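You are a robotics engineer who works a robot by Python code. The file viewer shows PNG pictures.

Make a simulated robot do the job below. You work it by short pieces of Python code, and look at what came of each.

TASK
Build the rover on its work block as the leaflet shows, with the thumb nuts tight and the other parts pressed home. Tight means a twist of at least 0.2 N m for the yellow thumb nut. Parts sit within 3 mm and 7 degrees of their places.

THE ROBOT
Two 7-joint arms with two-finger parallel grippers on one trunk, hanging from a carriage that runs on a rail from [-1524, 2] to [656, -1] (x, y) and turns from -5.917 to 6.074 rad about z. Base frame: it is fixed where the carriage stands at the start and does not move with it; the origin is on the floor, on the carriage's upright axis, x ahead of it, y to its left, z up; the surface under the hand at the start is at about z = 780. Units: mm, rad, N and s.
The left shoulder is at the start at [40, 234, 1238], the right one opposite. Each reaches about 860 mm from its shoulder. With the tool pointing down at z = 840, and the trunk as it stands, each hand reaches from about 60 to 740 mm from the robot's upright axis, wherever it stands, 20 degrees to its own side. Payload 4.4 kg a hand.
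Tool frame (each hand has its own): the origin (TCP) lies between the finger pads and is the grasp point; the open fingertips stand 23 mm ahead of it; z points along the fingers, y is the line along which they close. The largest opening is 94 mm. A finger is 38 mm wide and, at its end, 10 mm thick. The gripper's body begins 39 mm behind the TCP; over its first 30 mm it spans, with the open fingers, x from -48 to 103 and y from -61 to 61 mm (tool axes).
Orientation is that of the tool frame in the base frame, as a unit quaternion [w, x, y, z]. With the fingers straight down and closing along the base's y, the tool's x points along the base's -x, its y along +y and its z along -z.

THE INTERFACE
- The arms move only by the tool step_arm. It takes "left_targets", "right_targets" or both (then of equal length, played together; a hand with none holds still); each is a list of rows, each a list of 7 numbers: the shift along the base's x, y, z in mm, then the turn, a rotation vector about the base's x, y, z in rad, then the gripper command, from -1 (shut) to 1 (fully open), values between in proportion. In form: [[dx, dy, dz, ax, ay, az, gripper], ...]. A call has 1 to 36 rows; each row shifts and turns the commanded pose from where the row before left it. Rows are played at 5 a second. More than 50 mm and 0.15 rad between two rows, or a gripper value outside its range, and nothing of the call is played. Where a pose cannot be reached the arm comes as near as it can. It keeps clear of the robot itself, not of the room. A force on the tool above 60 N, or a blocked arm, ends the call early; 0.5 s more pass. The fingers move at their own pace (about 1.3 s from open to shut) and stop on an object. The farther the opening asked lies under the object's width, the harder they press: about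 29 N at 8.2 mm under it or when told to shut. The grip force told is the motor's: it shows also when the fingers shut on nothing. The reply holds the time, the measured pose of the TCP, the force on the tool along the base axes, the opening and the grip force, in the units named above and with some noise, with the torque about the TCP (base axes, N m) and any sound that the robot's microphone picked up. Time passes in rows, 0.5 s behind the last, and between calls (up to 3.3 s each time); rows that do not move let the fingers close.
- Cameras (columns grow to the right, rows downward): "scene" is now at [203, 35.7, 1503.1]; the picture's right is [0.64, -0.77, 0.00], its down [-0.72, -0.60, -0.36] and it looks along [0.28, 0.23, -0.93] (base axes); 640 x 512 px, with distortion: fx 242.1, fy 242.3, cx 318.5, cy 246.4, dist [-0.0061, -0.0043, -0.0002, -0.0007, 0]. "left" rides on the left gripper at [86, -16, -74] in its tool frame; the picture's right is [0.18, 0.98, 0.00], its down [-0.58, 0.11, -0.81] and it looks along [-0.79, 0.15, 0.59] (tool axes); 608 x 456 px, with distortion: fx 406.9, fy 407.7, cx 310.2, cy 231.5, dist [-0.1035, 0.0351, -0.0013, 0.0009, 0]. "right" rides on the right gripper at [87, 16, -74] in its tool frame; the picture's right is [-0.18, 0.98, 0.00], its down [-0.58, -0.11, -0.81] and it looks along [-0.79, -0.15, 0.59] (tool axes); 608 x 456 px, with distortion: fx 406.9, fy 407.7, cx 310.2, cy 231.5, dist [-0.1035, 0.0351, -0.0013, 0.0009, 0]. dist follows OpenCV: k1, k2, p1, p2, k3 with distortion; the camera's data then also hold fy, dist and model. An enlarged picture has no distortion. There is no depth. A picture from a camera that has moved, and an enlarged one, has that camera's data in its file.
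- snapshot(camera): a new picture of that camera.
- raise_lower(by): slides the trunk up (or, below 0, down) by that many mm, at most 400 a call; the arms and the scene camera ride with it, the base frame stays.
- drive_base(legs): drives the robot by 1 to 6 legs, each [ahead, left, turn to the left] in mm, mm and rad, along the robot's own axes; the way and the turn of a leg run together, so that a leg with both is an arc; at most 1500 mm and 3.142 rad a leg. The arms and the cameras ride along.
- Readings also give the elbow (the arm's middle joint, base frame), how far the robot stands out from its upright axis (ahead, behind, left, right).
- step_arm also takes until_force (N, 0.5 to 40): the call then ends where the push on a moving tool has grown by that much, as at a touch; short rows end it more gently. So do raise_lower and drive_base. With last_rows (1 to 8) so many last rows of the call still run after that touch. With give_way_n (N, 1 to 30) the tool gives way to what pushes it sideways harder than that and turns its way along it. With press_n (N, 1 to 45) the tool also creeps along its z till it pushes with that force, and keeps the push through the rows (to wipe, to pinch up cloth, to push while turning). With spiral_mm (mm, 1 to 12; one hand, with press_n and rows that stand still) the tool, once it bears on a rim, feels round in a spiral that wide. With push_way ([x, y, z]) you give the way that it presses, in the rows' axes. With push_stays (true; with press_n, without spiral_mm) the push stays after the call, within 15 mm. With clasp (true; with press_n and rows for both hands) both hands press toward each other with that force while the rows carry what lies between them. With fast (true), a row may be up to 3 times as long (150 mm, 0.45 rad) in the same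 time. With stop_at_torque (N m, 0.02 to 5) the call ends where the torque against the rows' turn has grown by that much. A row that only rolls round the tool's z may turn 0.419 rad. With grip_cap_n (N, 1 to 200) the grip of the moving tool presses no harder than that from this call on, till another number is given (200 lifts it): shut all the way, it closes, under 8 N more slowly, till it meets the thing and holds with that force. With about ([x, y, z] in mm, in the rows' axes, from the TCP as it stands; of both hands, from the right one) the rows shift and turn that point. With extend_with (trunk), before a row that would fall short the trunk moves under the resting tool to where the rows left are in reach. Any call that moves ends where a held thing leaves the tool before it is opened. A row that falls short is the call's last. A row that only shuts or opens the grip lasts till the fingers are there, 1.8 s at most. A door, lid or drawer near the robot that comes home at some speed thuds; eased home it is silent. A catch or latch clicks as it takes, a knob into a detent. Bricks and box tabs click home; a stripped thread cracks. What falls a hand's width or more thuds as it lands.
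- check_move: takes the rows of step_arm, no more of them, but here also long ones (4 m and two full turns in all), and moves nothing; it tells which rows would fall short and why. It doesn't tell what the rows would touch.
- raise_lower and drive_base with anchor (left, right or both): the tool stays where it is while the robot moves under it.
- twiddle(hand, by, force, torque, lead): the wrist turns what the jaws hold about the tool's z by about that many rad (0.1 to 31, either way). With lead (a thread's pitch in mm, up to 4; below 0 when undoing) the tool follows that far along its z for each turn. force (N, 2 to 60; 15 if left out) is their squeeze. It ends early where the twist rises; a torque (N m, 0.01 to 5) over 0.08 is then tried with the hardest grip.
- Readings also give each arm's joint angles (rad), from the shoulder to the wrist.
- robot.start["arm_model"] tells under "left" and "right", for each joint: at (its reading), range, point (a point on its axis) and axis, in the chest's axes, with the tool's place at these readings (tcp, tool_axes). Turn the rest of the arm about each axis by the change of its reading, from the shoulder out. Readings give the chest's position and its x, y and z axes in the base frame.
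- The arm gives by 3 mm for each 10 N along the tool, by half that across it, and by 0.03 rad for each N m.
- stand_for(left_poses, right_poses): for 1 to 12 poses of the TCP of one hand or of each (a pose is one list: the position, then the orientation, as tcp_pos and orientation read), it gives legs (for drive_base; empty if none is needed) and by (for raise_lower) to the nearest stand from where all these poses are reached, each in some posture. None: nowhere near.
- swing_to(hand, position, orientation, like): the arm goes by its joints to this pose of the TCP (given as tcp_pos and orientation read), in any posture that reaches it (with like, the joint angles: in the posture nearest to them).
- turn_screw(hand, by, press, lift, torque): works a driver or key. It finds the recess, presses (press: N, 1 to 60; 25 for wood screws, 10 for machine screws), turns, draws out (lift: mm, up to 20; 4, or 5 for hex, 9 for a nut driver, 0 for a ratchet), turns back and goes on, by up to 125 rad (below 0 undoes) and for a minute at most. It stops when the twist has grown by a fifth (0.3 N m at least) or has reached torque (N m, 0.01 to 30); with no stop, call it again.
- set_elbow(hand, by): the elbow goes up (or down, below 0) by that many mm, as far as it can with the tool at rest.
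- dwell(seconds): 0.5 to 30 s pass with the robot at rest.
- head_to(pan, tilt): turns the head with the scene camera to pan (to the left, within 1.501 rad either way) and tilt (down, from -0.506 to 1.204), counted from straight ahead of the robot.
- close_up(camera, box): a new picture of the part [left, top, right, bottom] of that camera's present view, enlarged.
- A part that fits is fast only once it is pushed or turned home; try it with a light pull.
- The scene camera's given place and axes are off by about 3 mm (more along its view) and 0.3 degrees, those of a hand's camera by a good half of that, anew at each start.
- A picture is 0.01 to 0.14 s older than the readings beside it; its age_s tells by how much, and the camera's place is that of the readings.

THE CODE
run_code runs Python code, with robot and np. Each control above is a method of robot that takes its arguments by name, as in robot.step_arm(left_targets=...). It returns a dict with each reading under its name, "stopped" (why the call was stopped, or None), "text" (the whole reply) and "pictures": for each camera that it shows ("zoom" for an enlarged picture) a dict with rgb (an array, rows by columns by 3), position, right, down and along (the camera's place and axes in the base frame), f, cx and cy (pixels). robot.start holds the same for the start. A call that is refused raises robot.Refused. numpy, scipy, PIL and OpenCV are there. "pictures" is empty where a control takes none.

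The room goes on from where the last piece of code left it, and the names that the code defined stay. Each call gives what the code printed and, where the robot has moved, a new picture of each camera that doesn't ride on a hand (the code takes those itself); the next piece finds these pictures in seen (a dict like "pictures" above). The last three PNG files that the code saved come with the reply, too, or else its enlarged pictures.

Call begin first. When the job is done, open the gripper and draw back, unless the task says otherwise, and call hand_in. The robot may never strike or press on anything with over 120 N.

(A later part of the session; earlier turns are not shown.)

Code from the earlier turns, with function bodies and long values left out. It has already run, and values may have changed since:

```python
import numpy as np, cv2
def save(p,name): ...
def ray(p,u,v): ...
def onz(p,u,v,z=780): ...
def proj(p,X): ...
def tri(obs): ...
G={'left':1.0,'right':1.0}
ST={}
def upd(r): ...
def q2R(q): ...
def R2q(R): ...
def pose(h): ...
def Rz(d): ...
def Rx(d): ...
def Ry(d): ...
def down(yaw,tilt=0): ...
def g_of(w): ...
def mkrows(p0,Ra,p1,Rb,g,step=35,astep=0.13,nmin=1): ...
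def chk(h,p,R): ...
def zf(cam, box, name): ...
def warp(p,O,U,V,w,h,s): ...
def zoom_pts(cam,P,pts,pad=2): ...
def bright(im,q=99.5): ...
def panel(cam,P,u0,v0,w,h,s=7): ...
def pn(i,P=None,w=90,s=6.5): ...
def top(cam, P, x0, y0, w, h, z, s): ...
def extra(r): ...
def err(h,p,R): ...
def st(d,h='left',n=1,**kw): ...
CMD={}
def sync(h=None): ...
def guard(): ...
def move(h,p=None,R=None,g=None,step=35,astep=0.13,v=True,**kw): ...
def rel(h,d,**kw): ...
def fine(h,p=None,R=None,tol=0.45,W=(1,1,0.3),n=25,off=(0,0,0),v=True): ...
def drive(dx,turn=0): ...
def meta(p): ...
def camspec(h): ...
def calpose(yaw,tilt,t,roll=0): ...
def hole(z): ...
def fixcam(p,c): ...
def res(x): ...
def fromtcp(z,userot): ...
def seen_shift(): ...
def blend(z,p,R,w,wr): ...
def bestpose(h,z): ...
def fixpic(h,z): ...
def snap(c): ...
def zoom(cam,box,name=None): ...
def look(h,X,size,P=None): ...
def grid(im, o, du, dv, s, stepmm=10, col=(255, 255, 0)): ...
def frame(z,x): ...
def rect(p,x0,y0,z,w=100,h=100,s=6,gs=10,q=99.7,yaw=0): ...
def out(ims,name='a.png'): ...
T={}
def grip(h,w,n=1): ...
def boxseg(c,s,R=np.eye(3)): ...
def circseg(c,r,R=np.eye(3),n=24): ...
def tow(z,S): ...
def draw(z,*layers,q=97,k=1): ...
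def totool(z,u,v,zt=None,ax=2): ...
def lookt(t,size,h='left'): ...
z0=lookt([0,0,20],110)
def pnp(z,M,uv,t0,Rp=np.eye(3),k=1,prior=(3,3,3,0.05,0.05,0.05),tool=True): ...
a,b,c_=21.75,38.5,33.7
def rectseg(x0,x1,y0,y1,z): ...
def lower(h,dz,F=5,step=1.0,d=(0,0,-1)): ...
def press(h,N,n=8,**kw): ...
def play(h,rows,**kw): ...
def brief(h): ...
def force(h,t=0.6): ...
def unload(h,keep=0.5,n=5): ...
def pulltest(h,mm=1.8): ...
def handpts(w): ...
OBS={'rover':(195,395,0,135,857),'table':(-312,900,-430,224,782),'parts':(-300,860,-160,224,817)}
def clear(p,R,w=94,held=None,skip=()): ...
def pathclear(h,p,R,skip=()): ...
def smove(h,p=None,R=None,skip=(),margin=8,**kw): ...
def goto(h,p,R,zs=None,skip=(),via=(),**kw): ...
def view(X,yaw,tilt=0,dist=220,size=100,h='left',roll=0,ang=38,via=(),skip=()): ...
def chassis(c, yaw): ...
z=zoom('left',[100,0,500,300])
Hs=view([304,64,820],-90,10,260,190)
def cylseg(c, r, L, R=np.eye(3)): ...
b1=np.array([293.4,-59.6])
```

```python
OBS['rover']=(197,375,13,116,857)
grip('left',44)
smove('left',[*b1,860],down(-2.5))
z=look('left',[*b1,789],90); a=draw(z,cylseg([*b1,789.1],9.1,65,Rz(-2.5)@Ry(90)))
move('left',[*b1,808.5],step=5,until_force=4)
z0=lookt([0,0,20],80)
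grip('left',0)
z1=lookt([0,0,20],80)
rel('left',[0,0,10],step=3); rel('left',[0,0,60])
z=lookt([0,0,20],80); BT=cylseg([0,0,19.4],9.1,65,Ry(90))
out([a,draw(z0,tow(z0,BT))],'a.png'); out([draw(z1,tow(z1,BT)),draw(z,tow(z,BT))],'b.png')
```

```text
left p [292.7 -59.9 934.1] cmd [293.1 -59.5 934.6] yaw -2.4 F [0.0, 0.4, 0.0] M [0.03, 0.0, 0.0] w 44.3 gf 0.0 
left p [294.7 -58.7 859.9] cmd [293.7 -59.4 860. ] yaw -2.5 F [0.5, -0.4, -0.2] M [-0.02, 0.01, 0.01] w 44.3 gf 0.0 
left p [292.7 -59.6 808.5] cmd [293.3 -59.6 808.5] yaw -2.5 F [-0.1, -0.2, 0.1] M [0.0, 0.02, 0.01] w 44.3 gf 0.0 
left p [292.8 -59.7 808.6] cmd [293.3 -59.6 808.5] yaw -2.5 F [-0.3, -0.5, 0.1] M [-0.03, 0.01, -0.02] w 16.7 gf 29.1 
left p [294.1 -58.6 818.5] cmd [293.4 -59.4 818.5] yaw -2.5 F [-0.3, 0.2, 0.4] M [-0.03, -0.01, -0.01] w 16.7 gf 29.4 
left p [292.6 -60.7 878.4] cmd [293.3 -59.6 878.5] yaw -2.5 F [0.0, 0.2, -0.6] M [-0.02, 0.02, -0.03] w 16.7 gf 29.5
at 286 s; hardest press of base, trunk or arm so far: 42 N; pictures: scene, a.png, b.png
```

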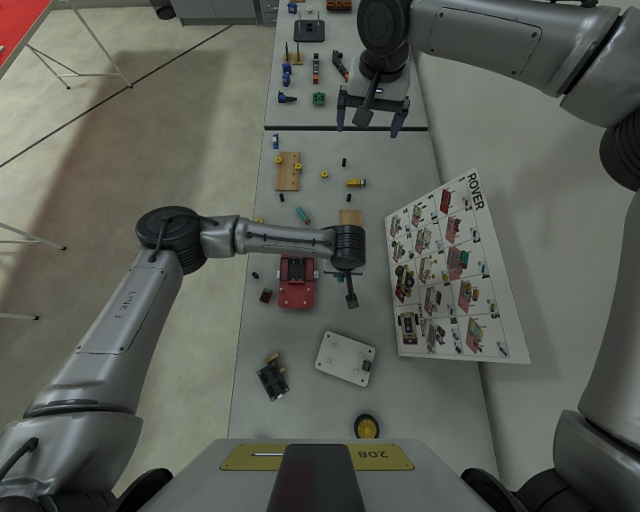

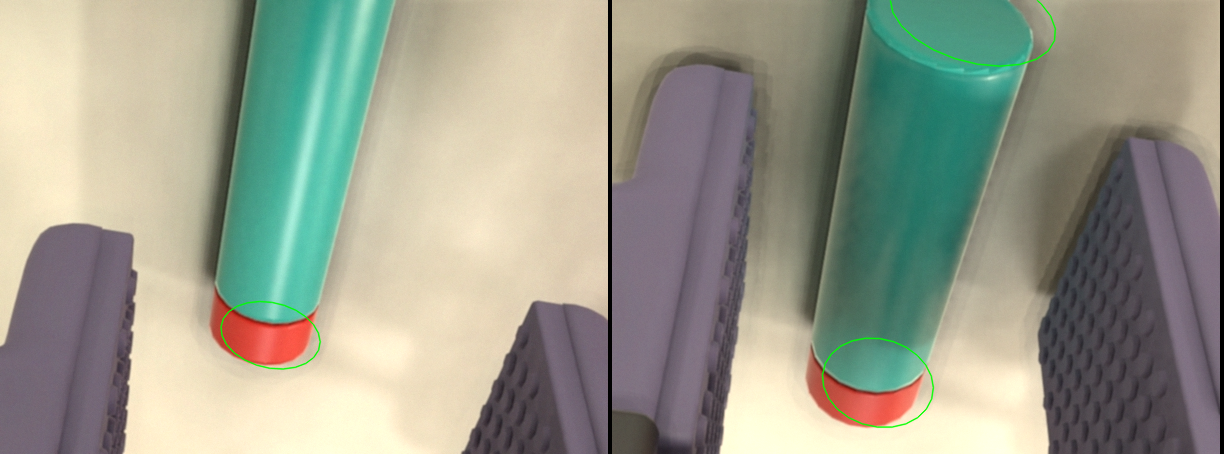

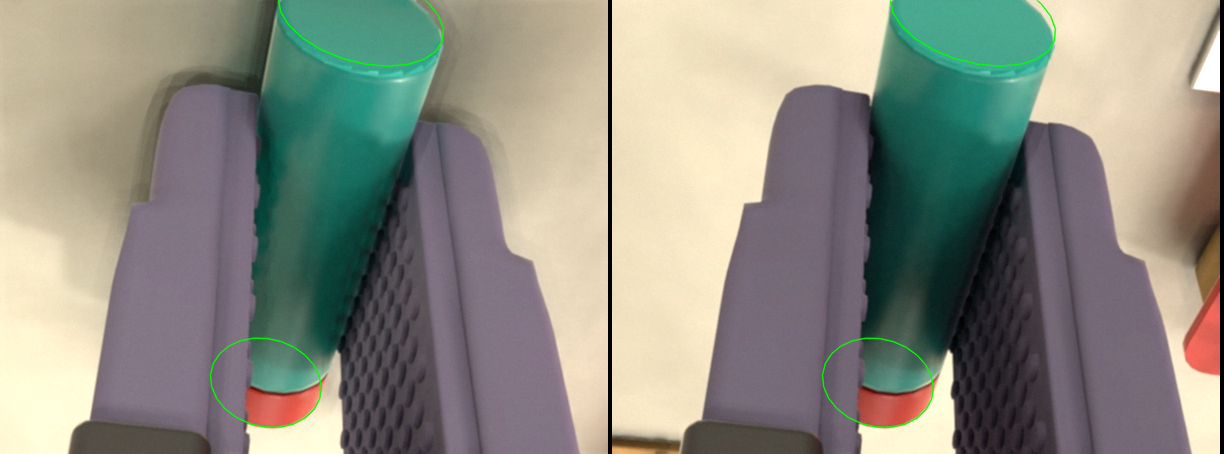

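```python
CX,CY=304.5,64.3
HELD=np.array([(x,0,28.5) for x in(-33,0,33)])
tb=np.array([-0.6,0,19.4]); Rb1=Rx(7)@down(-180)
goto('left',np.array([CX,CY-10.4,905])-Rb1@tb,Rb1,via=[down(-90)])
move('left',np.array([CX,CY-10.4,838])-Rb1@tb,Rb1,step=6,until_force=4)
z=lookt([0,0,25],110); BT=cylseg(tb,9.1,65,Ry(90))
out([draw(z,chassis((CX,CY),0)+rectseg(CX-33.6,CX+33.6,CY-21.75,CY+21.75,826.4),tow(z,BT),q=85,k=1.8)])
```

```text
left p [305.4  51.4 923.6] cmd [305.1  51.5 924.2] yaw -179.9 F [-0.2, -0.7, 0.0] M [0.01, 0.01, -0.01] w 16.7 gf 29.0 
left p [305.5  50.9 854.7] cmd [305.1  51.5 856.9] yaw -179.9 F [0.0, -1.1, 0.0] M [0.0, -0.02, 0.01] w 16.7 gf 28.9
at 297 s; hardest press of base, trunk or arm so far: 42 N; pictures: scene, a.png
```

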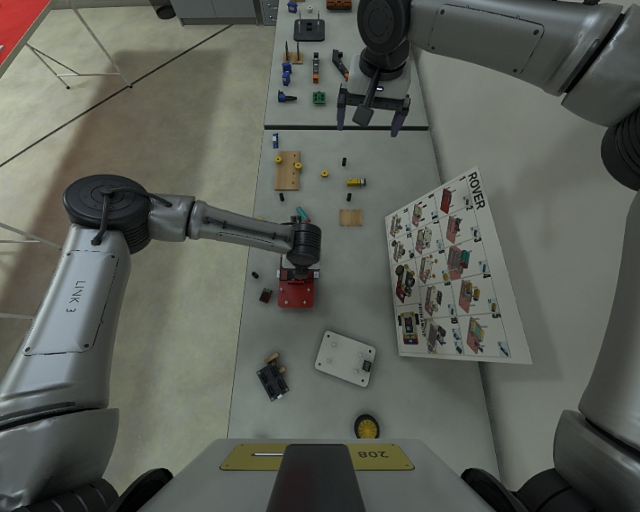

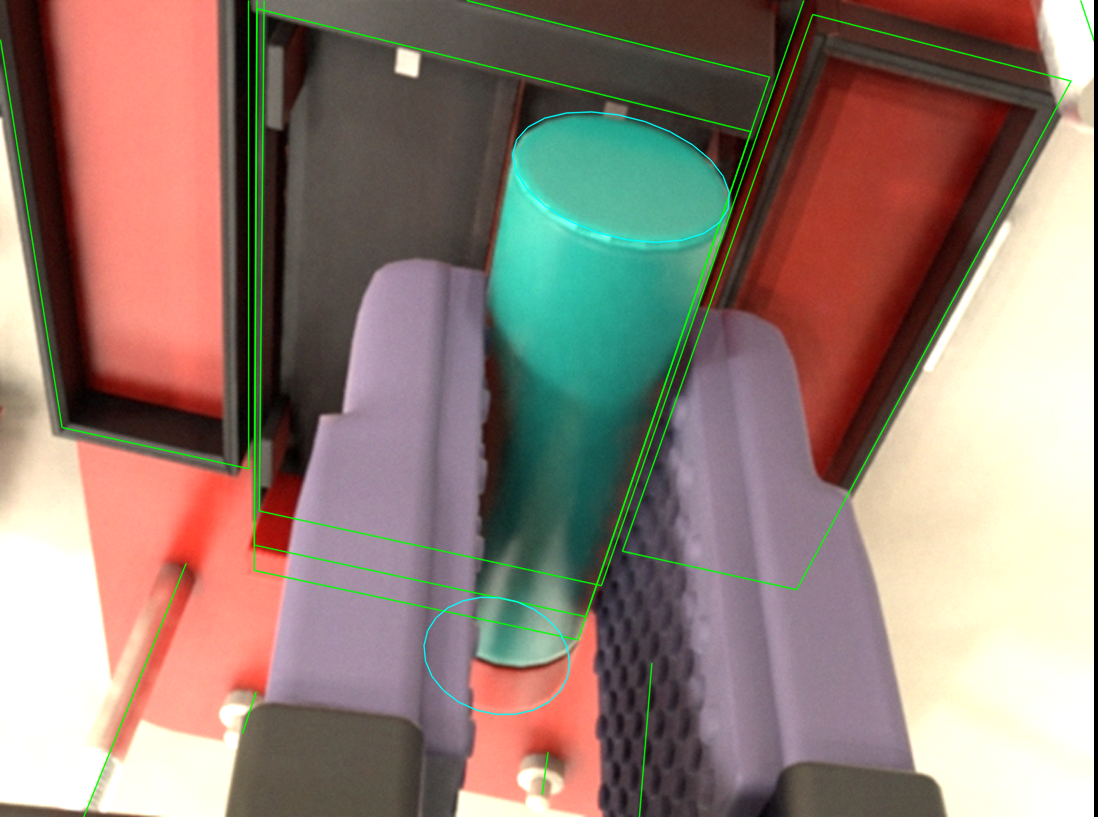

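```python
rel('left',[-0.2,0.8,0],v=False)
lower('left',19,4)
z=lookt([0,0,25],110)
out([draw(z,[],[],q=85,k=1.3)])
```

```text
>> stopped in row 13 (left hand): the force on the tool changed by as much as was asked; the commanded pose now lies on the row's line, as far along as the tool got
left p [304.9  51.8 845.5] cmd [304.9  52.3 845.5] yaw -179.9 F [-0.4, 0.4, -0.8] M [0.01, -0.03, -0.03] w 16.7 gf 28.3
at 300 s; hardest press of base, trunk or arm so far: 42 N; pictures: scene, a.png
```

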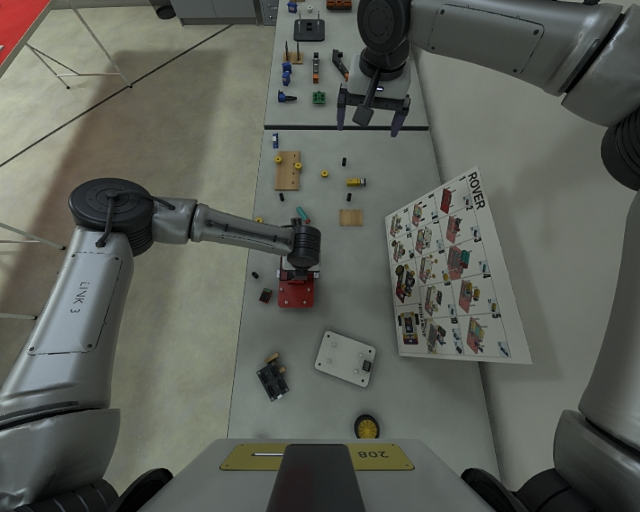

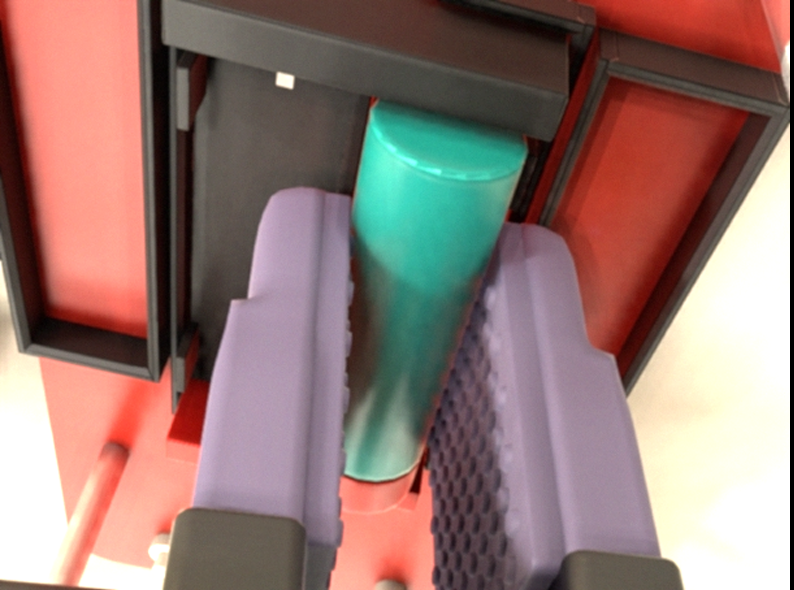

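```python
lower('left',8,10,step=0.5)
force('left'); brief('left')
```

```text
left p [305.8  52.1 842.1] cmd [304.9  52.3 837.5] yaw -179.9 F [-1.6, 1.5, 6.9] M [0.01, 0.02, -0.01] w 16.7 gf 28.4 
left p [305.9  52.1 842.1] cmd [304.9  52.3 837.5] yaw -179.9 F [-1.3, 1.1, 8.0] M [0.04, 0.04, -0.05] w 16.7 gf 28.4
at 304 s; hardest press of base, trunk or arm so far: 42 N; pictures: scene
```

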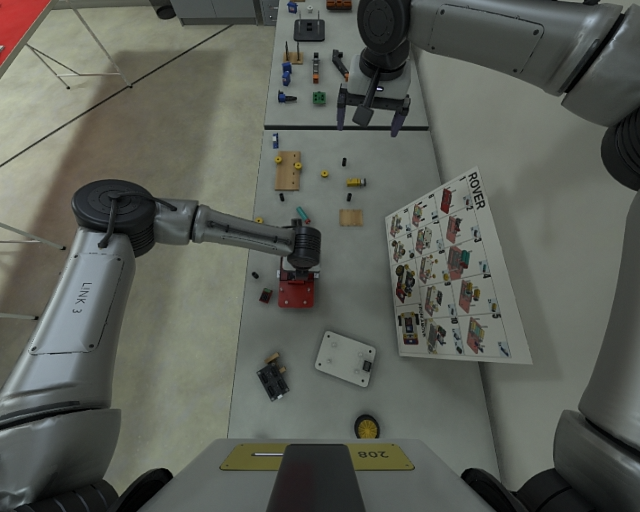

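```python
unload('left'); grip('left',26); HELD=None
rel('left',[0,0,25],step=6)
z=lookt([0,0,45],110); a=draw(z,[],[],q=85)
grip('left',0)
move('left',[CX,CY-10.4,862],down(-180))
lower('left',14,4)
press('left',15); 
out([a])
```

```text
left p [305.7  52.4 842.1] cmd [305.5  52.3 842.1] yaw -179.9 F [0.0, -0.2, 0.1] M [-0.04, 0.03, 0.0] w 16.7 gf 28.5 
left p [305.9  53.2 841.7] cmd [305.7  52.7 841.9] yaw -179.9 F [0.1, 0.9, 1.2] M [0.01, 0.01, -0.04] w 25.7 gf 0.0 
left p [305.5  53.5 865.9] cmd [305.6  53.  866.6] yaw -179.9 F [0.4, 0.5, 0.6] M [0.02, 0.0, 0.02] w 25.9 gf 0.0 
left p [305.4  53.8 865.9] cmd [305.6  53.2 866.4] yaw -179.9 F [0.1, -0.7, 0.4] M [0.01, -0.01, -0.01] w 0.0 gf 22.6 
left p [304.   54.6 861.4] cmd [304.4  54.  861.9] yaw -180.0 F [0.4, 0.5, 0.6] M [0.04, -0.01, 0.01] w 0.0 gf 23.1 
  >> stopped in row 11 (left hand): the force on the tool changed by as much as was asked; the commanded pose now lies on the row's line, as far along as the tool got
left p [303.8  54.6 853.3] cmd [304.4  54.  853.3] yaw -180.0 F [-0.2, 0.0, 0.7] M [0.0, 0.02, 0.03] w 0.0 gf 22.8 
  >> heard: snap
left p [304.   53.2 852.2] cmd [304.4  54.  852.2] yaw 180.0 F [-3.9, 0.7, 14.6] M [0.0, 0.09, 0.01] w 0.0 gf 22.8
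at 319 s; hardest press of base, trunk or arm so far: 42 N; pictures: scene, a.png
```

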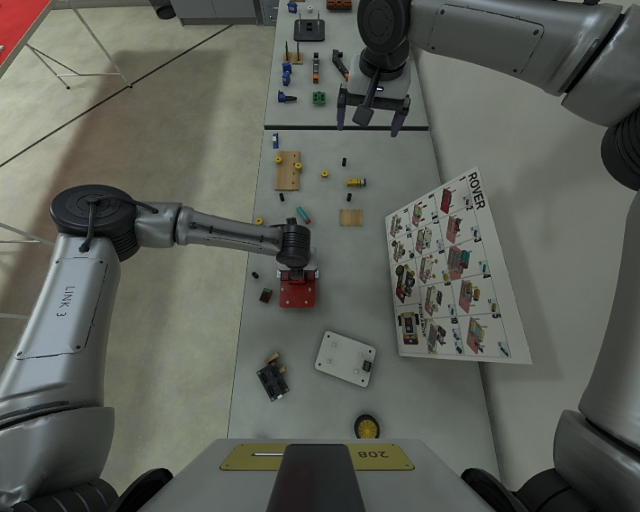

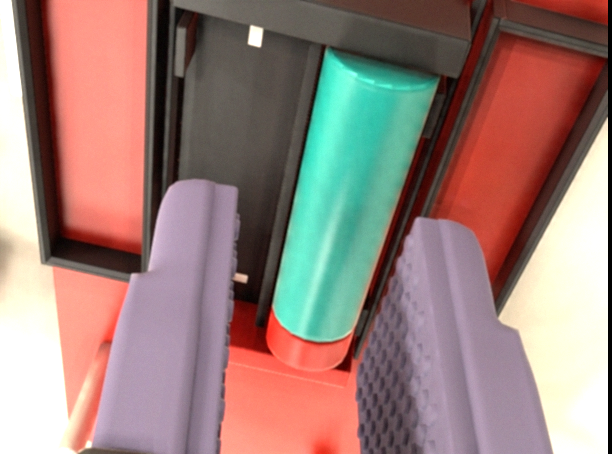

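```python
unload('left'); rel('left',[0,0,30],step=10,v=False)
b2=np.array([499.0,52.0])
move('left',[CX,CY-10,935],g=g_of(44),v=False)
goto('left',[*b2,850],down(-147.4))
move('left',[*b2,808.3],step=5,until_force=4)
z0=lookt([0,0,20],95)
grip('left',0)
rel('left',[0,0,10],step=3,v=False); rel('left',[0,0,60])
z=lookt([0,0,20],95); BT=cylseg([0,0,19.2],9.1,65,Ry(90))
out([draw(z0,tow(z0,BT)),draw(z,tow(z,BT))],'a.png')
```

```text
off by [-0.17  -2.023 -4.689]
left p [303.9  52.  853.6] cmd [303.9  52.  853.6] yaw -180.0 F [0.0, -0.4, -0.1] M [0.01, 0.0, 0.01] w 0.0 gf 22.2 
left p [498.5  51.9 849.6] cmd [498.9  52.  849.9] yaw -147.6 F [-0.5, 0.1, 0.1] M [0.0, 0.01, -0.03] w 44.3 gf 0.1 
left p [498.7  54.1 808.3] cmd [498.9  52.4 808.3] yaw -147.6 F [0.1, 1.0, 0.6] M [0.05, -0.01, 0.01] w 44.3 gf 0.0 
left p [499.1  54.1 808.6] cmd [499.   52.7 808.4] yaw -147.6 F [-0.2, -0.4, 1.2] M [0.01, -0.05, 0.01] w 16.7 gf 28.8 
left p [498.7  52.4 879.1] cmd [499.   52.6 878.5] yaw -147.6 F [0.5, 0.3, -0.3] M [0.01, 0.03, -0.02] w 16.7 gf 28.8
at 334 s; hardest press of base, trunk or arm so far: 42 N; pictures: scene, a.png
```

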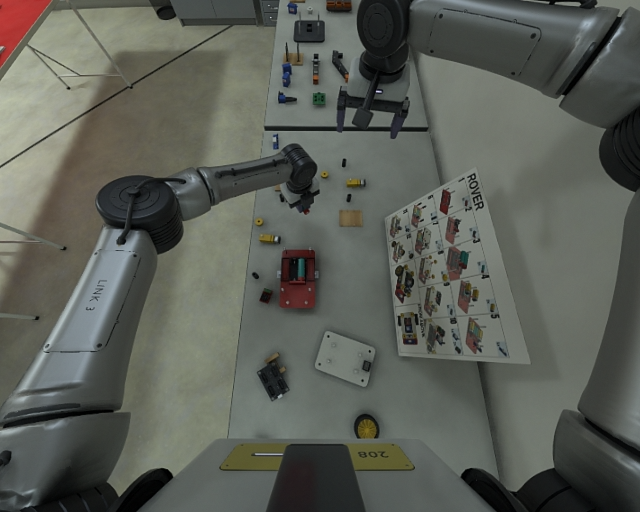

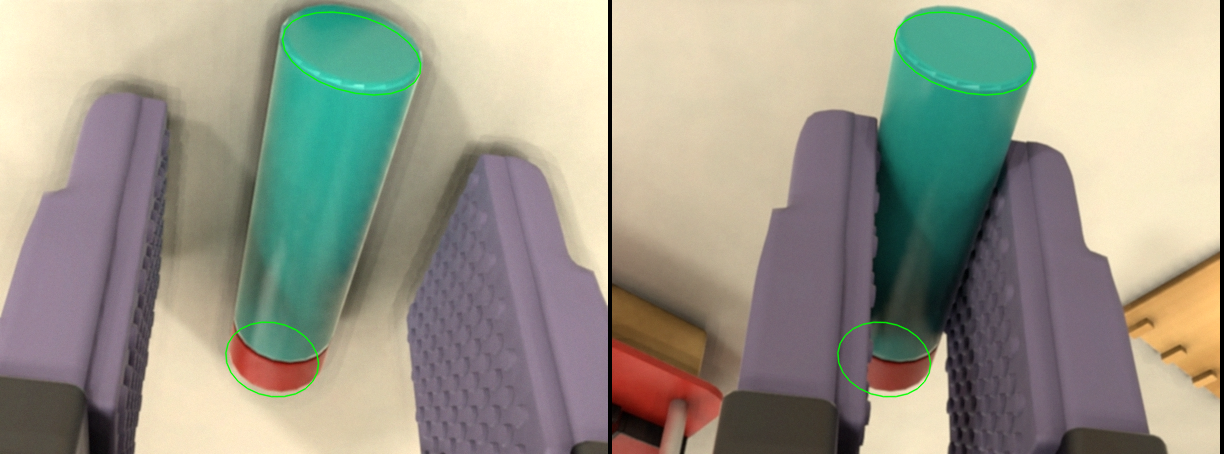

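```python
def scheck(c=None,yaw=0,size=220,k=1.5):
    c=(CX,CY) if c is None else c
    z=look('scene',[290,64,820],size); return z,draw(z,chassis(c,yaw),q=99,k=k)
z,im=scheck(); out([im])
```

```text
at 334 s; hardest press of base, trunk or arm so far: 42 N; pictures: a.png
```

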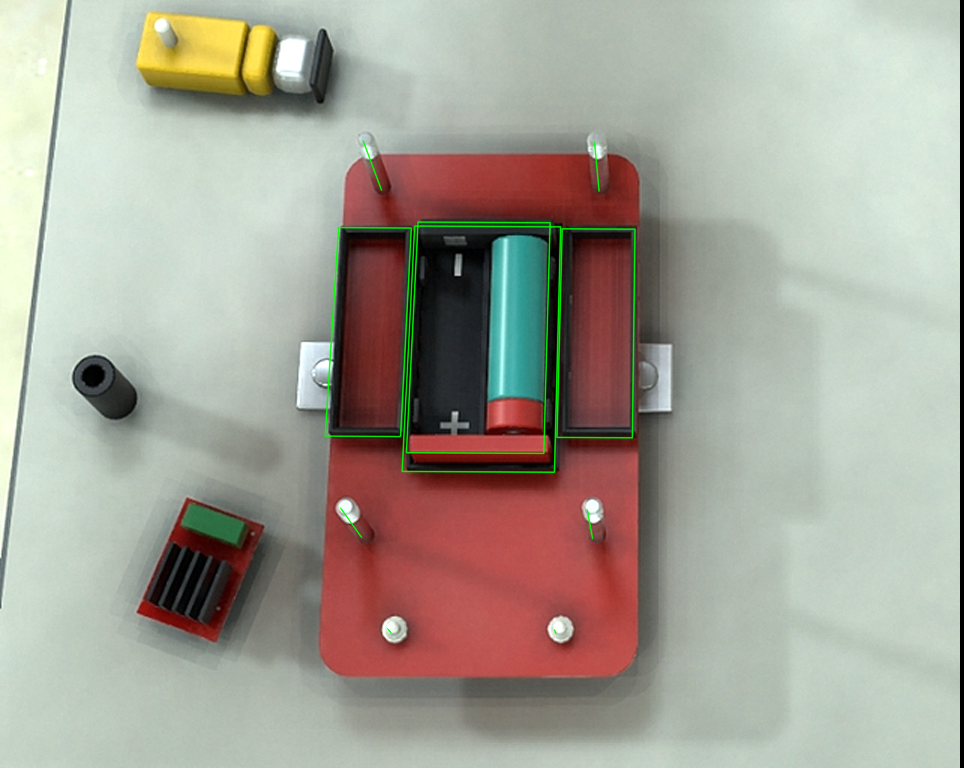

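```python
CX,CY,CA=304.5,61.5,0.5
HELD=np.array([(x,0,28.5) for x in(-33,0,33)])
tb=np.array([0.7,0,19.2]); Rb2=Rz(CA)@Rx(-19)@down(-180)
goto('left',np.array([CX,CY+10.4,905])-Rb2@tb,Rb2)
move('left',np.array([CX,CY+10.4,841])-Rb2@tb,Rb2,step=6,until_force=4)
z=lookt([0,0,25],130); BT=cylseg(tb,9.1,65,Ry(90))
out([draw(z,chassis((CX,CY),CA),tow(z,BT),q=85,k=1.8)])
```

```text
left p [302.8  78.1 921. ] cmd [303.6  78.1 922.8] yaw -179.7 F [-0.4, -0.1, -1.3] M [0.03, 0.01, 0.04] w 16.7 gf 29.3 
left p [303.   78.9 858.7] cmd [303.6  78.3 859.1] yaw -179.7 F [-0.3, -0.4, -0.3] M [0.02, 0.03, 0.02] w 16.7 gf 29.3
at 340 s; hardest press of base, trunk or arm so far: 42 N; pictures: scene, a.png
```

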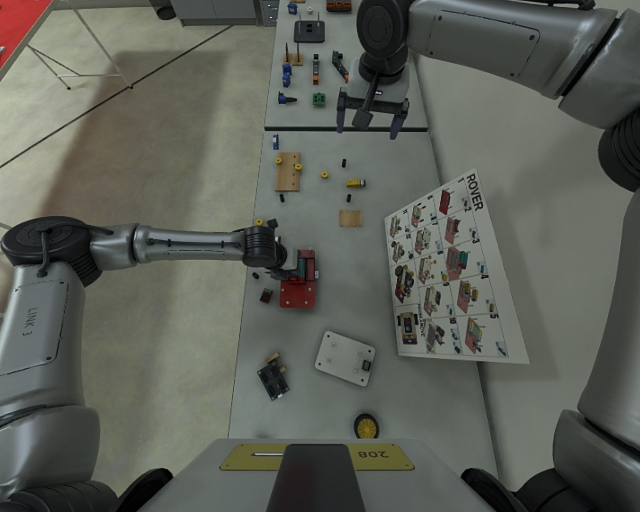

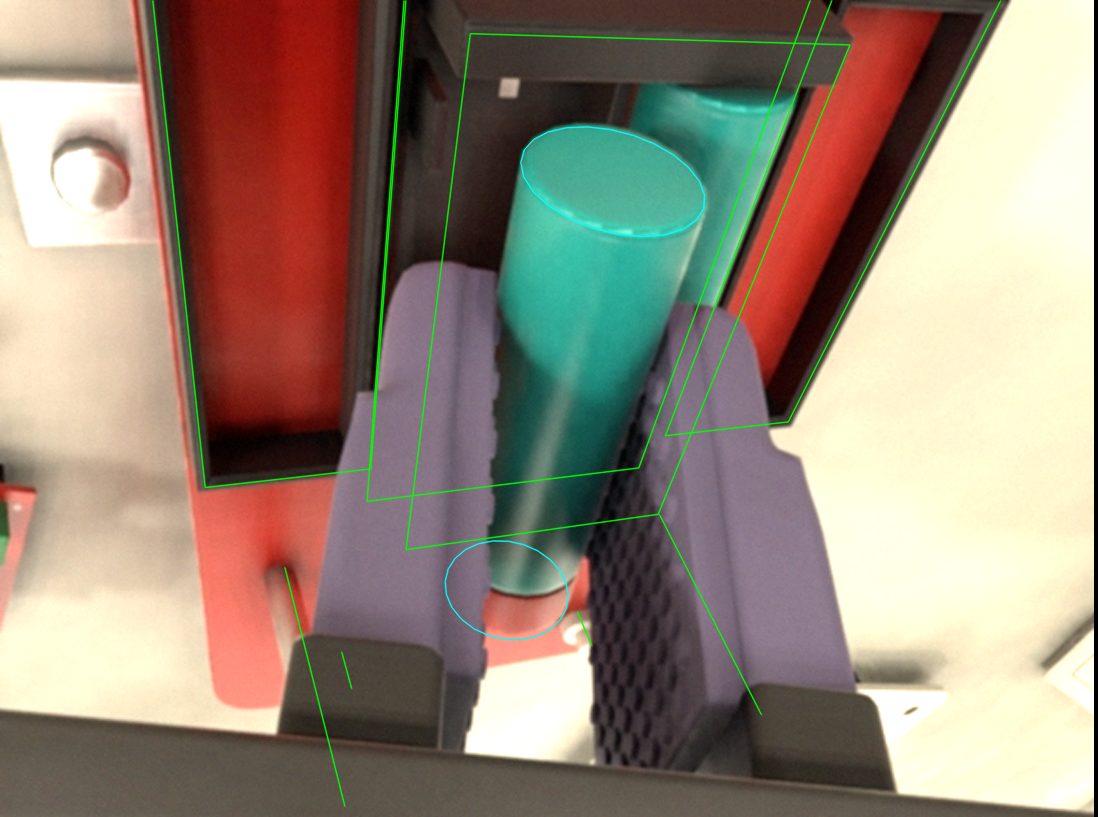

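```python
rel('left',[0.3,0.3,0],v=False)
lower('left',18,4)
```

```text
>> stopped in row 17 (left hand): the force on the tool changed by as much as was asked; the commanded pose now lies on the row's line, as far along as the tool got
left p [304.5  78.4 844.4] cmd [303.9  78.6 844.4] yaw -179.5 F [0.5, -0.4, 0.2] M [0.04, 0.01, -0.02] w 16.7 gf 29.0
at 344 s; hardest press of base, trunk or arm so far: 42 N; pictures: scene
```

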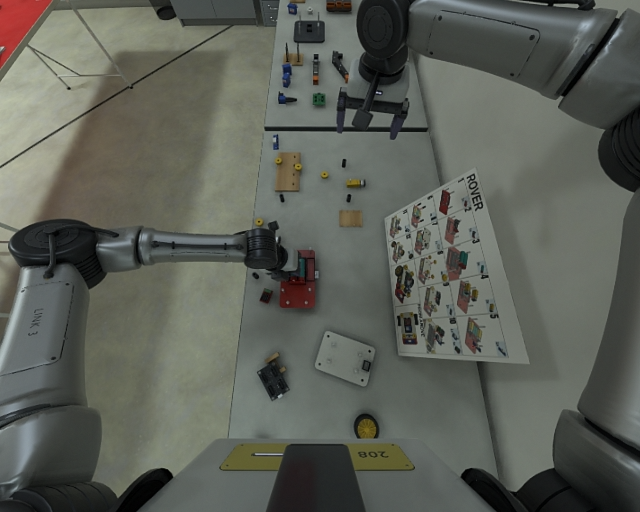

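```python
rel('left',[0,0,1.2],v=False); grip('left',23); HELD=None
rel('left',-CMD['left']['R'][:,2]*28,step=6)
z=lookt([0,0,45],110); out([draw(z,[],[],q=85)])
```

```text
left p [303.8  78.5 847.4] cmd [303.9  78.5 846.1] yaw -179.5 F [0.0, 0.7, 0.8] M [0.0, 0.02, -0.01] w 22.5 gf 0.1 
left p [304.2  87.2 872.4] cmd [303.9  87.5 872.5] yaw -179.7 F [-0.8, -0.1, 0.4] M [0.0, -0.04, 0.01] w 22.5 gf 0.1
at 348 s; hardest press of base, trunk or arm so far: 42 N; pictures: scene, a.png
```

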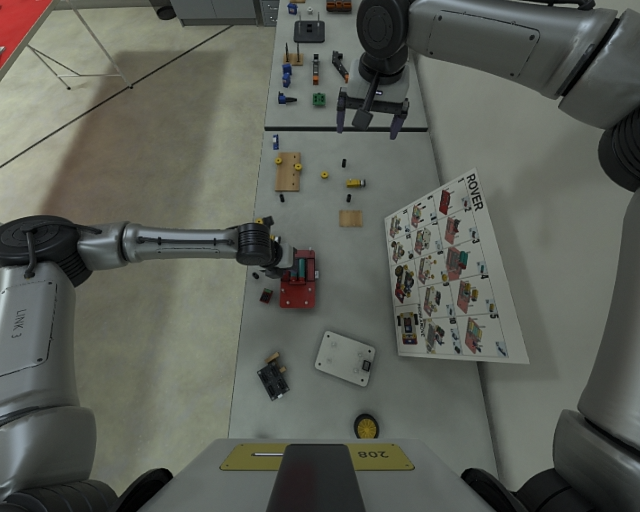

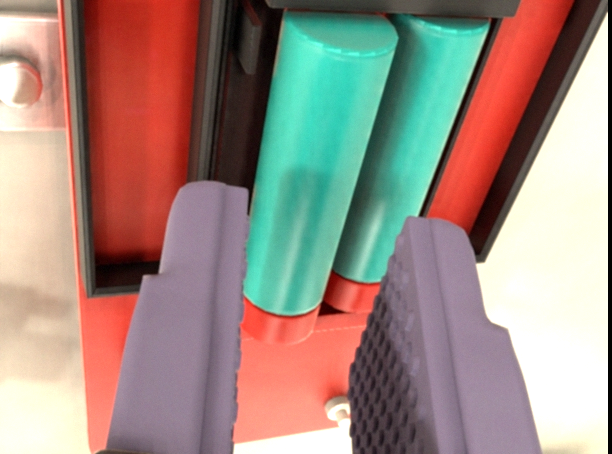

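```python
grip('left',0)
move('left',[CX,CY+10.6,864],down(-180+CA))
lower('left',18,18,step=0.7)
rel('left',[0,0,30],step=10)
```

```text
left p [304.   87.  872.3] cmd [303.9  87.4 872.5] yaw -179.5 F [0.3, -0.2, -0.1] M [-0.02, 0.01, 0.02] w 0.0 gf 22.6 
left p [304.3  72.1 864.5] cmd [304.5  72.1 864.1] yaw -179.2 F [-0.6, -0.5, 0.8] M [-0.02, 0.02, 0.02] w 0.0 gf 22.5 
  >> heard: snap
left p [304.8  72.4 852.2] cmd [304.5  72.1 846.1] yaw -179.2 F [-2.1, 1.0, 13.1] M [0.04, 0.09, 0.04] w 0.0 gf 22.8 
left p [305.1  71.7 876. ] cmd [304.6  72.  876.1] yaw -179.2 F [-0.3, 0.0, 0.6] M [0.01, 0.01, 0.0] w 0.0 gf 23.0
at 361 s; hardest press of base, trunk or arm so far: 42 N; pictures: scene
```

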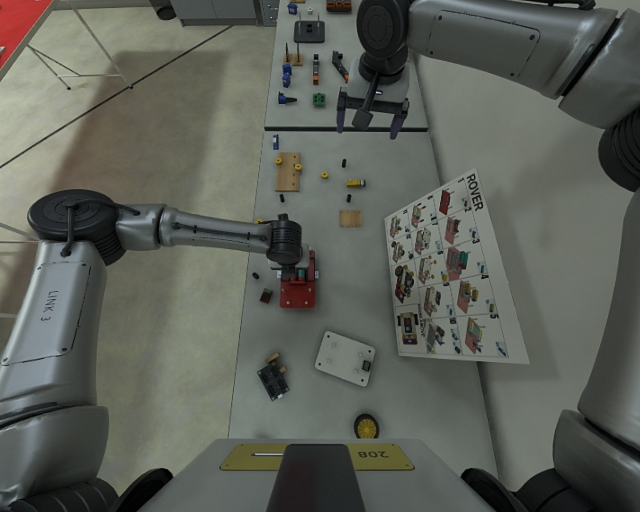

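```python
move('left',[CX,CY+10,935],g=1.0,v=False)
M1=np.array([415,162,790.])
Ma=view(M1,-180,5,210,90); Mb=view(M1,-90,-15,210,90,ang=42); Mc=view(M1,-135,20,210,90)
out([draw(Ma),draw(Mb)],'a.png'); out([draw(Mc)],'b.png')
```

```text
at 374 s; hardest press of base, trunk or arm so far: 42 N; pictures: scene, a.png, b.png
```

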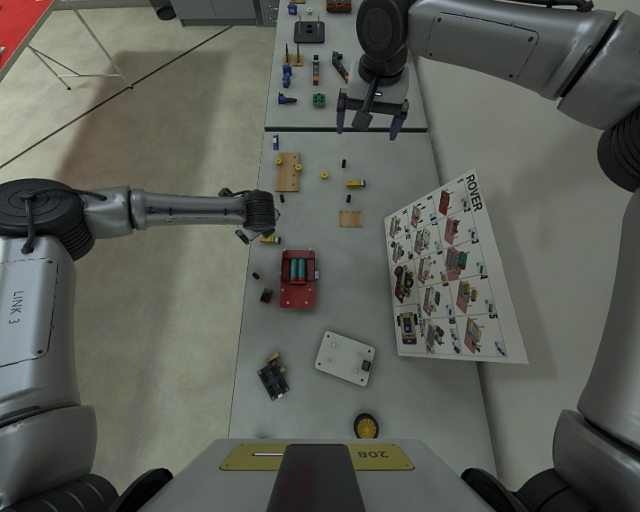

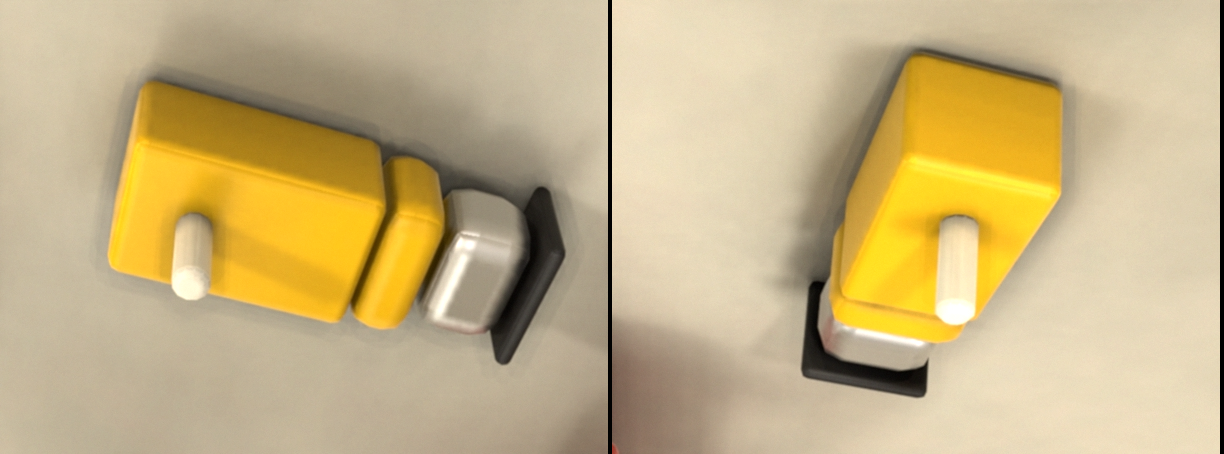

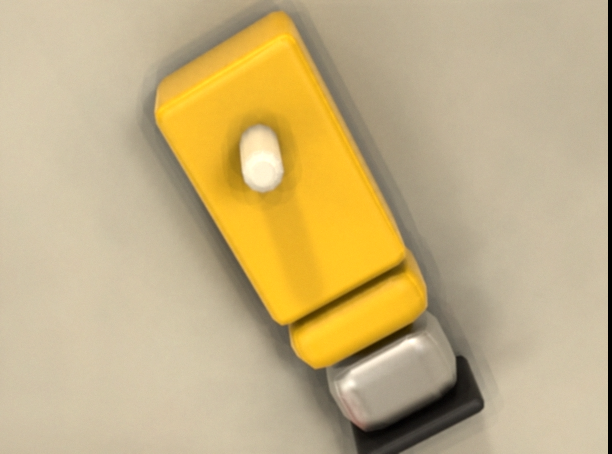

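```python
pts={'t++':[(Ma,133,140),(Mb,451,192),(Mc,290,37)],'t-+':[(Ma,107,268),(Mb,293,157),(Mc,155,116)],'t+-':[(Ma,386,200),(Mc,407,258)],'t--':[(Ma,343,324),(Mc,280,326),(Mb,229,299)],
'b++':[(Ma,145,78),(Mb,452,86)],'e+':[(Ma,567,251),(Mb,316,398),(Mc,486,406)],'e-':[(Ma,507,366),(Mb,189,378)],'tip':[(Ma,191,285),(Mb,343,312),(Mc,263,175)],'sb':[(Ma,194,226),(Mb,347,226),(Mc,260,145)]}
for k,o in pts.items(): T[k]=tri(o)[0]; print(k,*tri(o))
d=(T['t++']+T['t-+']-T['e+']-T['e-'])/2; print(np.linalg.norm(d),np.degrees(np.arctan2(d[1],d[0])),(T['t++']+T['t-+']+T['e+']+T['e-'])/4)
```

```text
t++ [430.23  188.374 798.474] [0.67, 0.32, 0.91]
t-+ [408.785 190.519 798.145] [0.42, 0.06, 0.46]
t+- [426.206 151.926 796.666] [0.36, 0.36]
t-- [405.137 154.465 798.761] [0.39, 0.49, 0.25]
b++ [430.46  188.413 781.005] [0.01, 0.01]
e+ [423.981 124.423 798.832] [0.14, 0.37, 0.47]
e- [401.935 126.594 798.977] [0.18, 0.18]
tip [418.309 178.744 812.941] [0.31, 0.15, 0.42]
sb [418.531 178.802 799.218] [0.48, 0.16, 0.34]
64.27509837815211 84.15135985884291 [416.233 157.477 798.607]
at 374 s; hardest press of base, trunk or arm so far: 42 N; pictures: none, as the robot has not moved
```

```python
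OBS['table']=(-312,900,-430,222,781)
tm=np.array([-10.5,0,15.5]); mc=np.array([416.2,157.3,789.4]); Rm=down(-5.8)
Rh=down(90,90); ph=np.array([385,197,791.2])-Rh@tm
move('left',[400,160,935],down(-90),v=False); grip('left',82)
smove('left',mc-Rm@tm+[0,0,80],Rm)
z=look('left',mc,100); a=draw(z,boxseg(mc,[64.5,22.3,18.8],Rz(84.2)))
move('left',mc-Rm@tm,step=6,until_force=4)
z=lookt(tm,100); MT=boxseg(tm,[22.3,64.5,18.8]); out([a,draw(z,tow(z,MT))])
```

```text
left p [400.1 160.6 933.9] cmd [400.  160.1 934.9] yaw -90.2 F [0.0, 0.1, -0.3] M [-0.01, 0.02, -0.02] w 81.5 gf 0.0 
Traceback (most recent call last):
  File "code63", line 6, in <module>
    smove('left',mc-Rm@tm+[0,0,80],Rm)
    ~~~~~^^^^^^^^^^^^^^^^^^^^^^^^^^^^^
  File "code46", line 38, in smove
    if m[0]<margin: raise RuntimeError('clearance %s'%(m,))
                    ^^^^^^^^^^^^^^^^^^^^^^^^^^^^^^^^^^^^^^^
RuntimeError: clearance (np.float64(6.520299413150326), 'rover')
at 376 s; hardest press of base, trunk or arm so far: 42 N; pictures: scene
```

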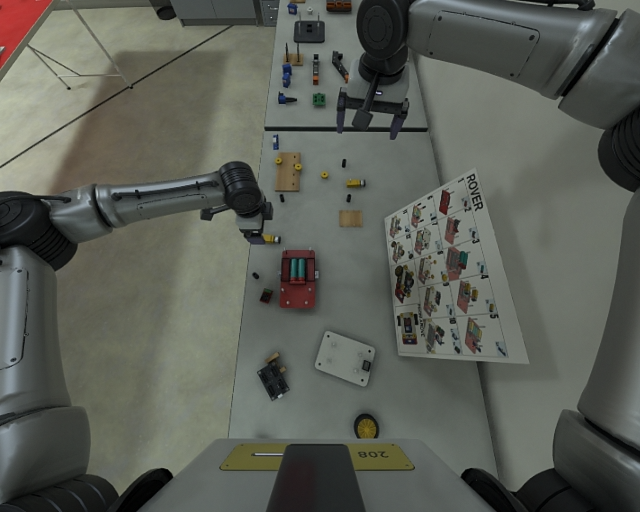

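```python
smove('left',[*(mc-Rm@tm)[:2],935],Rm,v=False)
smove('left',mc-Rm@tm+[0,0,80],Rm,margin=4)
z=look('left',mc,100); a=draw(z,boxseg(mc,[64.5,22.3,18.8],Rz(84.2)))
move('left',mc-Rm@tm,step=6,until_force=3)
z=lookt(tm,100); MT=boxseg(tm,[22.3,64.5,18.8]); out([a,draw(z,tow(z,MT))])
```

```text
left p [406.3 159.5 884.4] cmd [405.8 158.5 884.8] yaw -6.0 F [0.2, -0.5, -0.2] M [0.03, -0.02, 0.0] w 81.5 gf 0.0 
left p [405.5 159.2 805.4] cmd [405.7 158.5 805. ] yaw -6.0 F [-0.3, 0.6, -0.4] M [-0.05, -0.02, -0.01] w 81.5 gf 0.1
at 384 s; hardest press of base, trunk or arm so far: 42 N; pictures: scene, a.png
```

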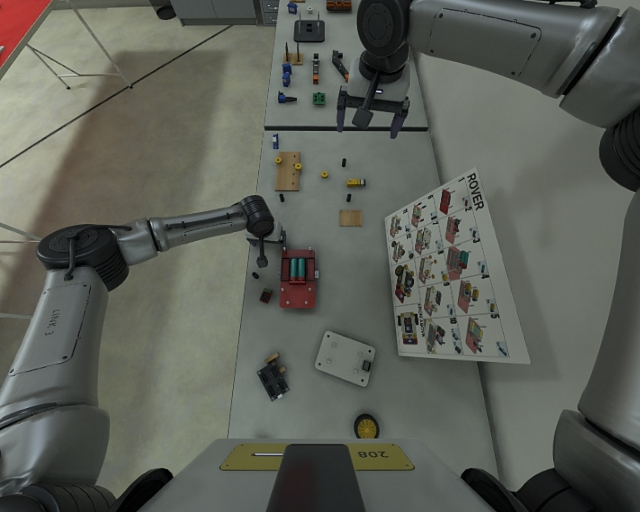

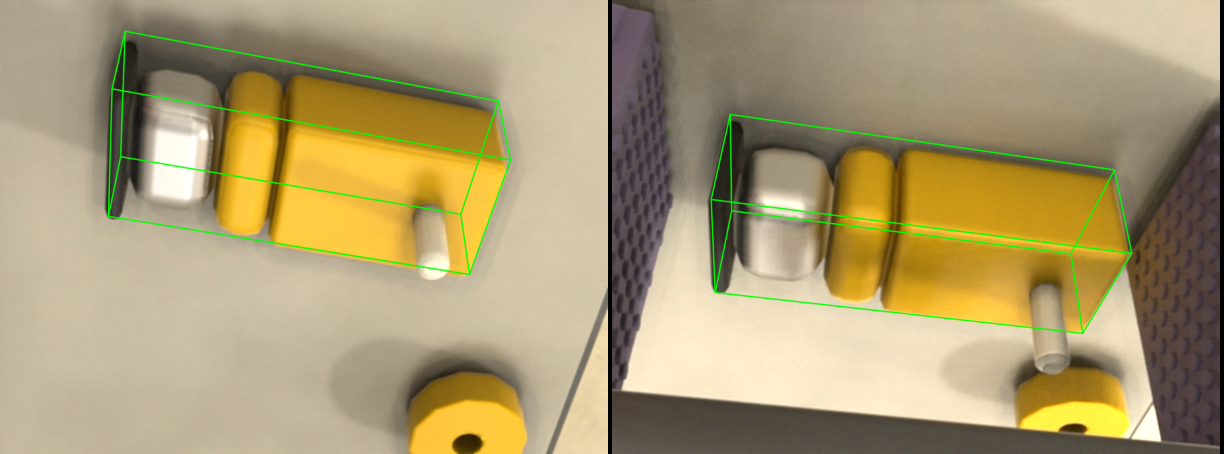

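```python
grip('left',0); rel('left',[0,0,12],step=4,v=False); rel('left',[0,0,110])
def chkpath(h,wps):
    p,R=CMD[h]['p'],CMD[h]['R']; rows=[]
    for q,Rq in wps: rows+=mkrows(p,R,q,Rq,G[h],4000,12); p,R=np.array(q,float),Rq
    r=robot.check_move(**{h+'_targets':rows}); print(r['text']); return r['text'].startswith('every row')
wps=[([400,230,930],down(45,45)),(ph+[0,0,110],Rh),(ph,Rh)]
chkpath('left',wps); print(ph,clear(ph,Rh,80,skip=('parts',)))
```

```text
left p [405.6 159.2 805.5] cmd [405.7 158.5 805. ] yaw -6.0 F [-0.2, 0.5, 0.7] M [0.0, 0.0, -0.02] w 63.8 gf 29.0 
left p [406.1 159.  925.8] cmd [405.8 158.6 926.8] yaw -6.0 F [0.4, 0.4, -0.4] M [0.0, 0.03, 0.0] w 63.8 gf 29.0 
every row is in reach
[385.  212.5 801.7] (np.float64(1.7000000000000455), 'table')
at 387 s; hardest press of base, trunk or arm so far: 42 N; pictures: scene
```

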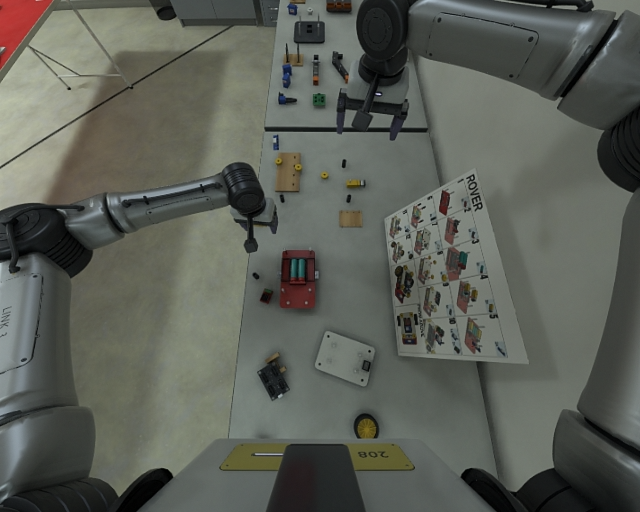

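```python
smove('left',*wps[0],v=False); smove('left',*wps[1]); print(ST['left_joint angles'],ST['left_elbow'])
move('left',ph+[0,0,12],step=15)
z=lookt(tm,100); out([draw(z,tow(z,MT))])
lower('left',16,3)
```

```text
left p [385.  212.6 913.3] cmd [385.  212.5 911.9] yaw 90.4 F [0.0, 0.2, -0.1] M [0.04, 0.03, -0.01] w 63.8 gf 29.0 
[0.555, 0.81, -0.932, 1.412, 2.669, -1.124, 1.272] [96.9, 487.6, 1018.9]
left p [385.  213.9 815.8] cmd [385.  212.7 814. ] yaw 90.2 F [0.4, -0.2, -0.1] M [0.01, 0.0, 0.03] w 63.8 gf 29.0 
  >> stopped in row 16 (left hand): the force on the tool changed by as much as was asked; the commanded pose now lies on the row's line, as far along as the tool got
left p [385.6 212.3 801.5] cmd [385.  212.7 801.5] yaw 90.2 F [0.8, 0.4, -0.1] M [-0.05, -0.02, 0.0] w 63.8 gf 28.4
at 397 s; hardest press of base, trunk or arm so far: 42 N; pictures: scene, a.png
```

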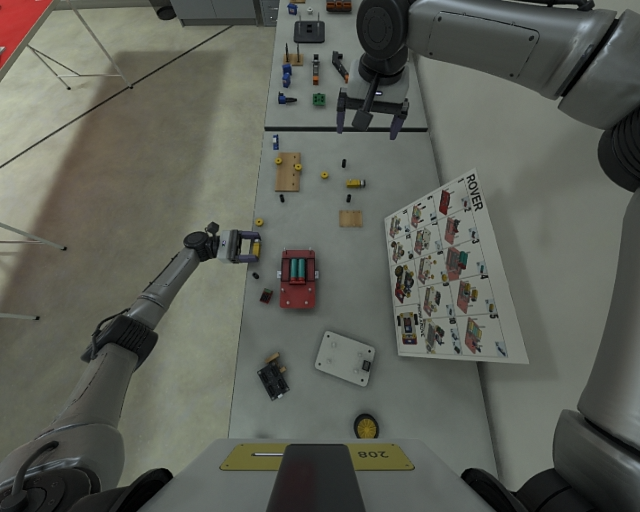

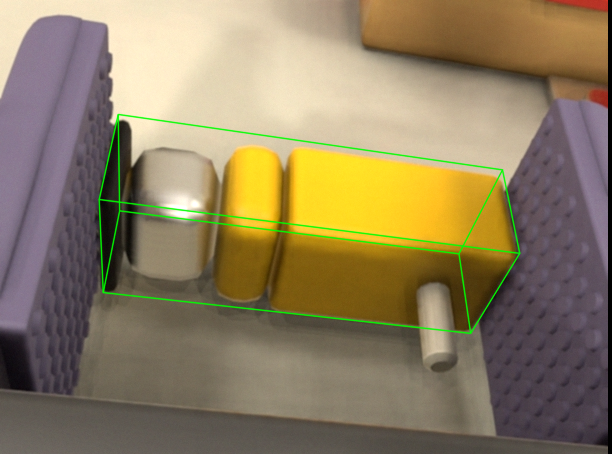

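```python
grip('left',80); rel('left',[0,0,110],step=15,v=False)
grip('left',44)
smove('left',[400,230,930],down(45,45),v=False)
m1=np.array([385,197.2,791.2]); smove('left',[387,197.2,900],down(0),v=False)
move('left',[387,197.2,818.3],step=6,until_force=3)
z0=lookt([2,0,27],100); tm2=np.array([2,0,27.1]); MT=boxseg(tm2,[64.5,18.8,22.3])
grip('left',0); rel('left',[0,0,10],step=3,v=False); rel('left',[0,0,50])
z=lookt([2,0,27],100); out([draw(z0,tow(z0,MT)),draw(z,tow(z,MT))])
```

```text
left p [385.6 212.3 801.4] cmd [385.  212.7 801.5] yaw 90.2 F [0.6, -0.5, 0.3] M [0.0, 0.03, 0.03] w 79.9 gf 0.1 
left p [385.2 212.7 911.1] cmd [385.1 212.7 911.4] yaw 90.2 F [-0.5, -0.1, 0.5] M [-0.02, 0.01, 0.01] w 43.8 gf 0.1 
left p [386.8 198.1 818.5] cmd [387.  197.4 818.3] yaw -0.0 F [-0.5, 0.4, -0.1] M [0.01, 0.01, -0.04] w 43.8 gf 0.0 
left p [387.  198.  818.5] cmd [387.  197.4 818.3] yaw -0.0 F [0.3, 0.3, 0.1] M [0.0, 0.0, 0.0] w 18.3 gf 29.2 
left p [386.1 198.3 877.2] cmd [386.9 197.5 878.1] yaw -0.0 F [0.4, 0.9, -0.1] M [0.01, -0.03, -0.04] w 18.3 gf 29.1
at 412 s; hardest press of base, trunk or arm so far: 42 N; pictures: scene, a.png
```

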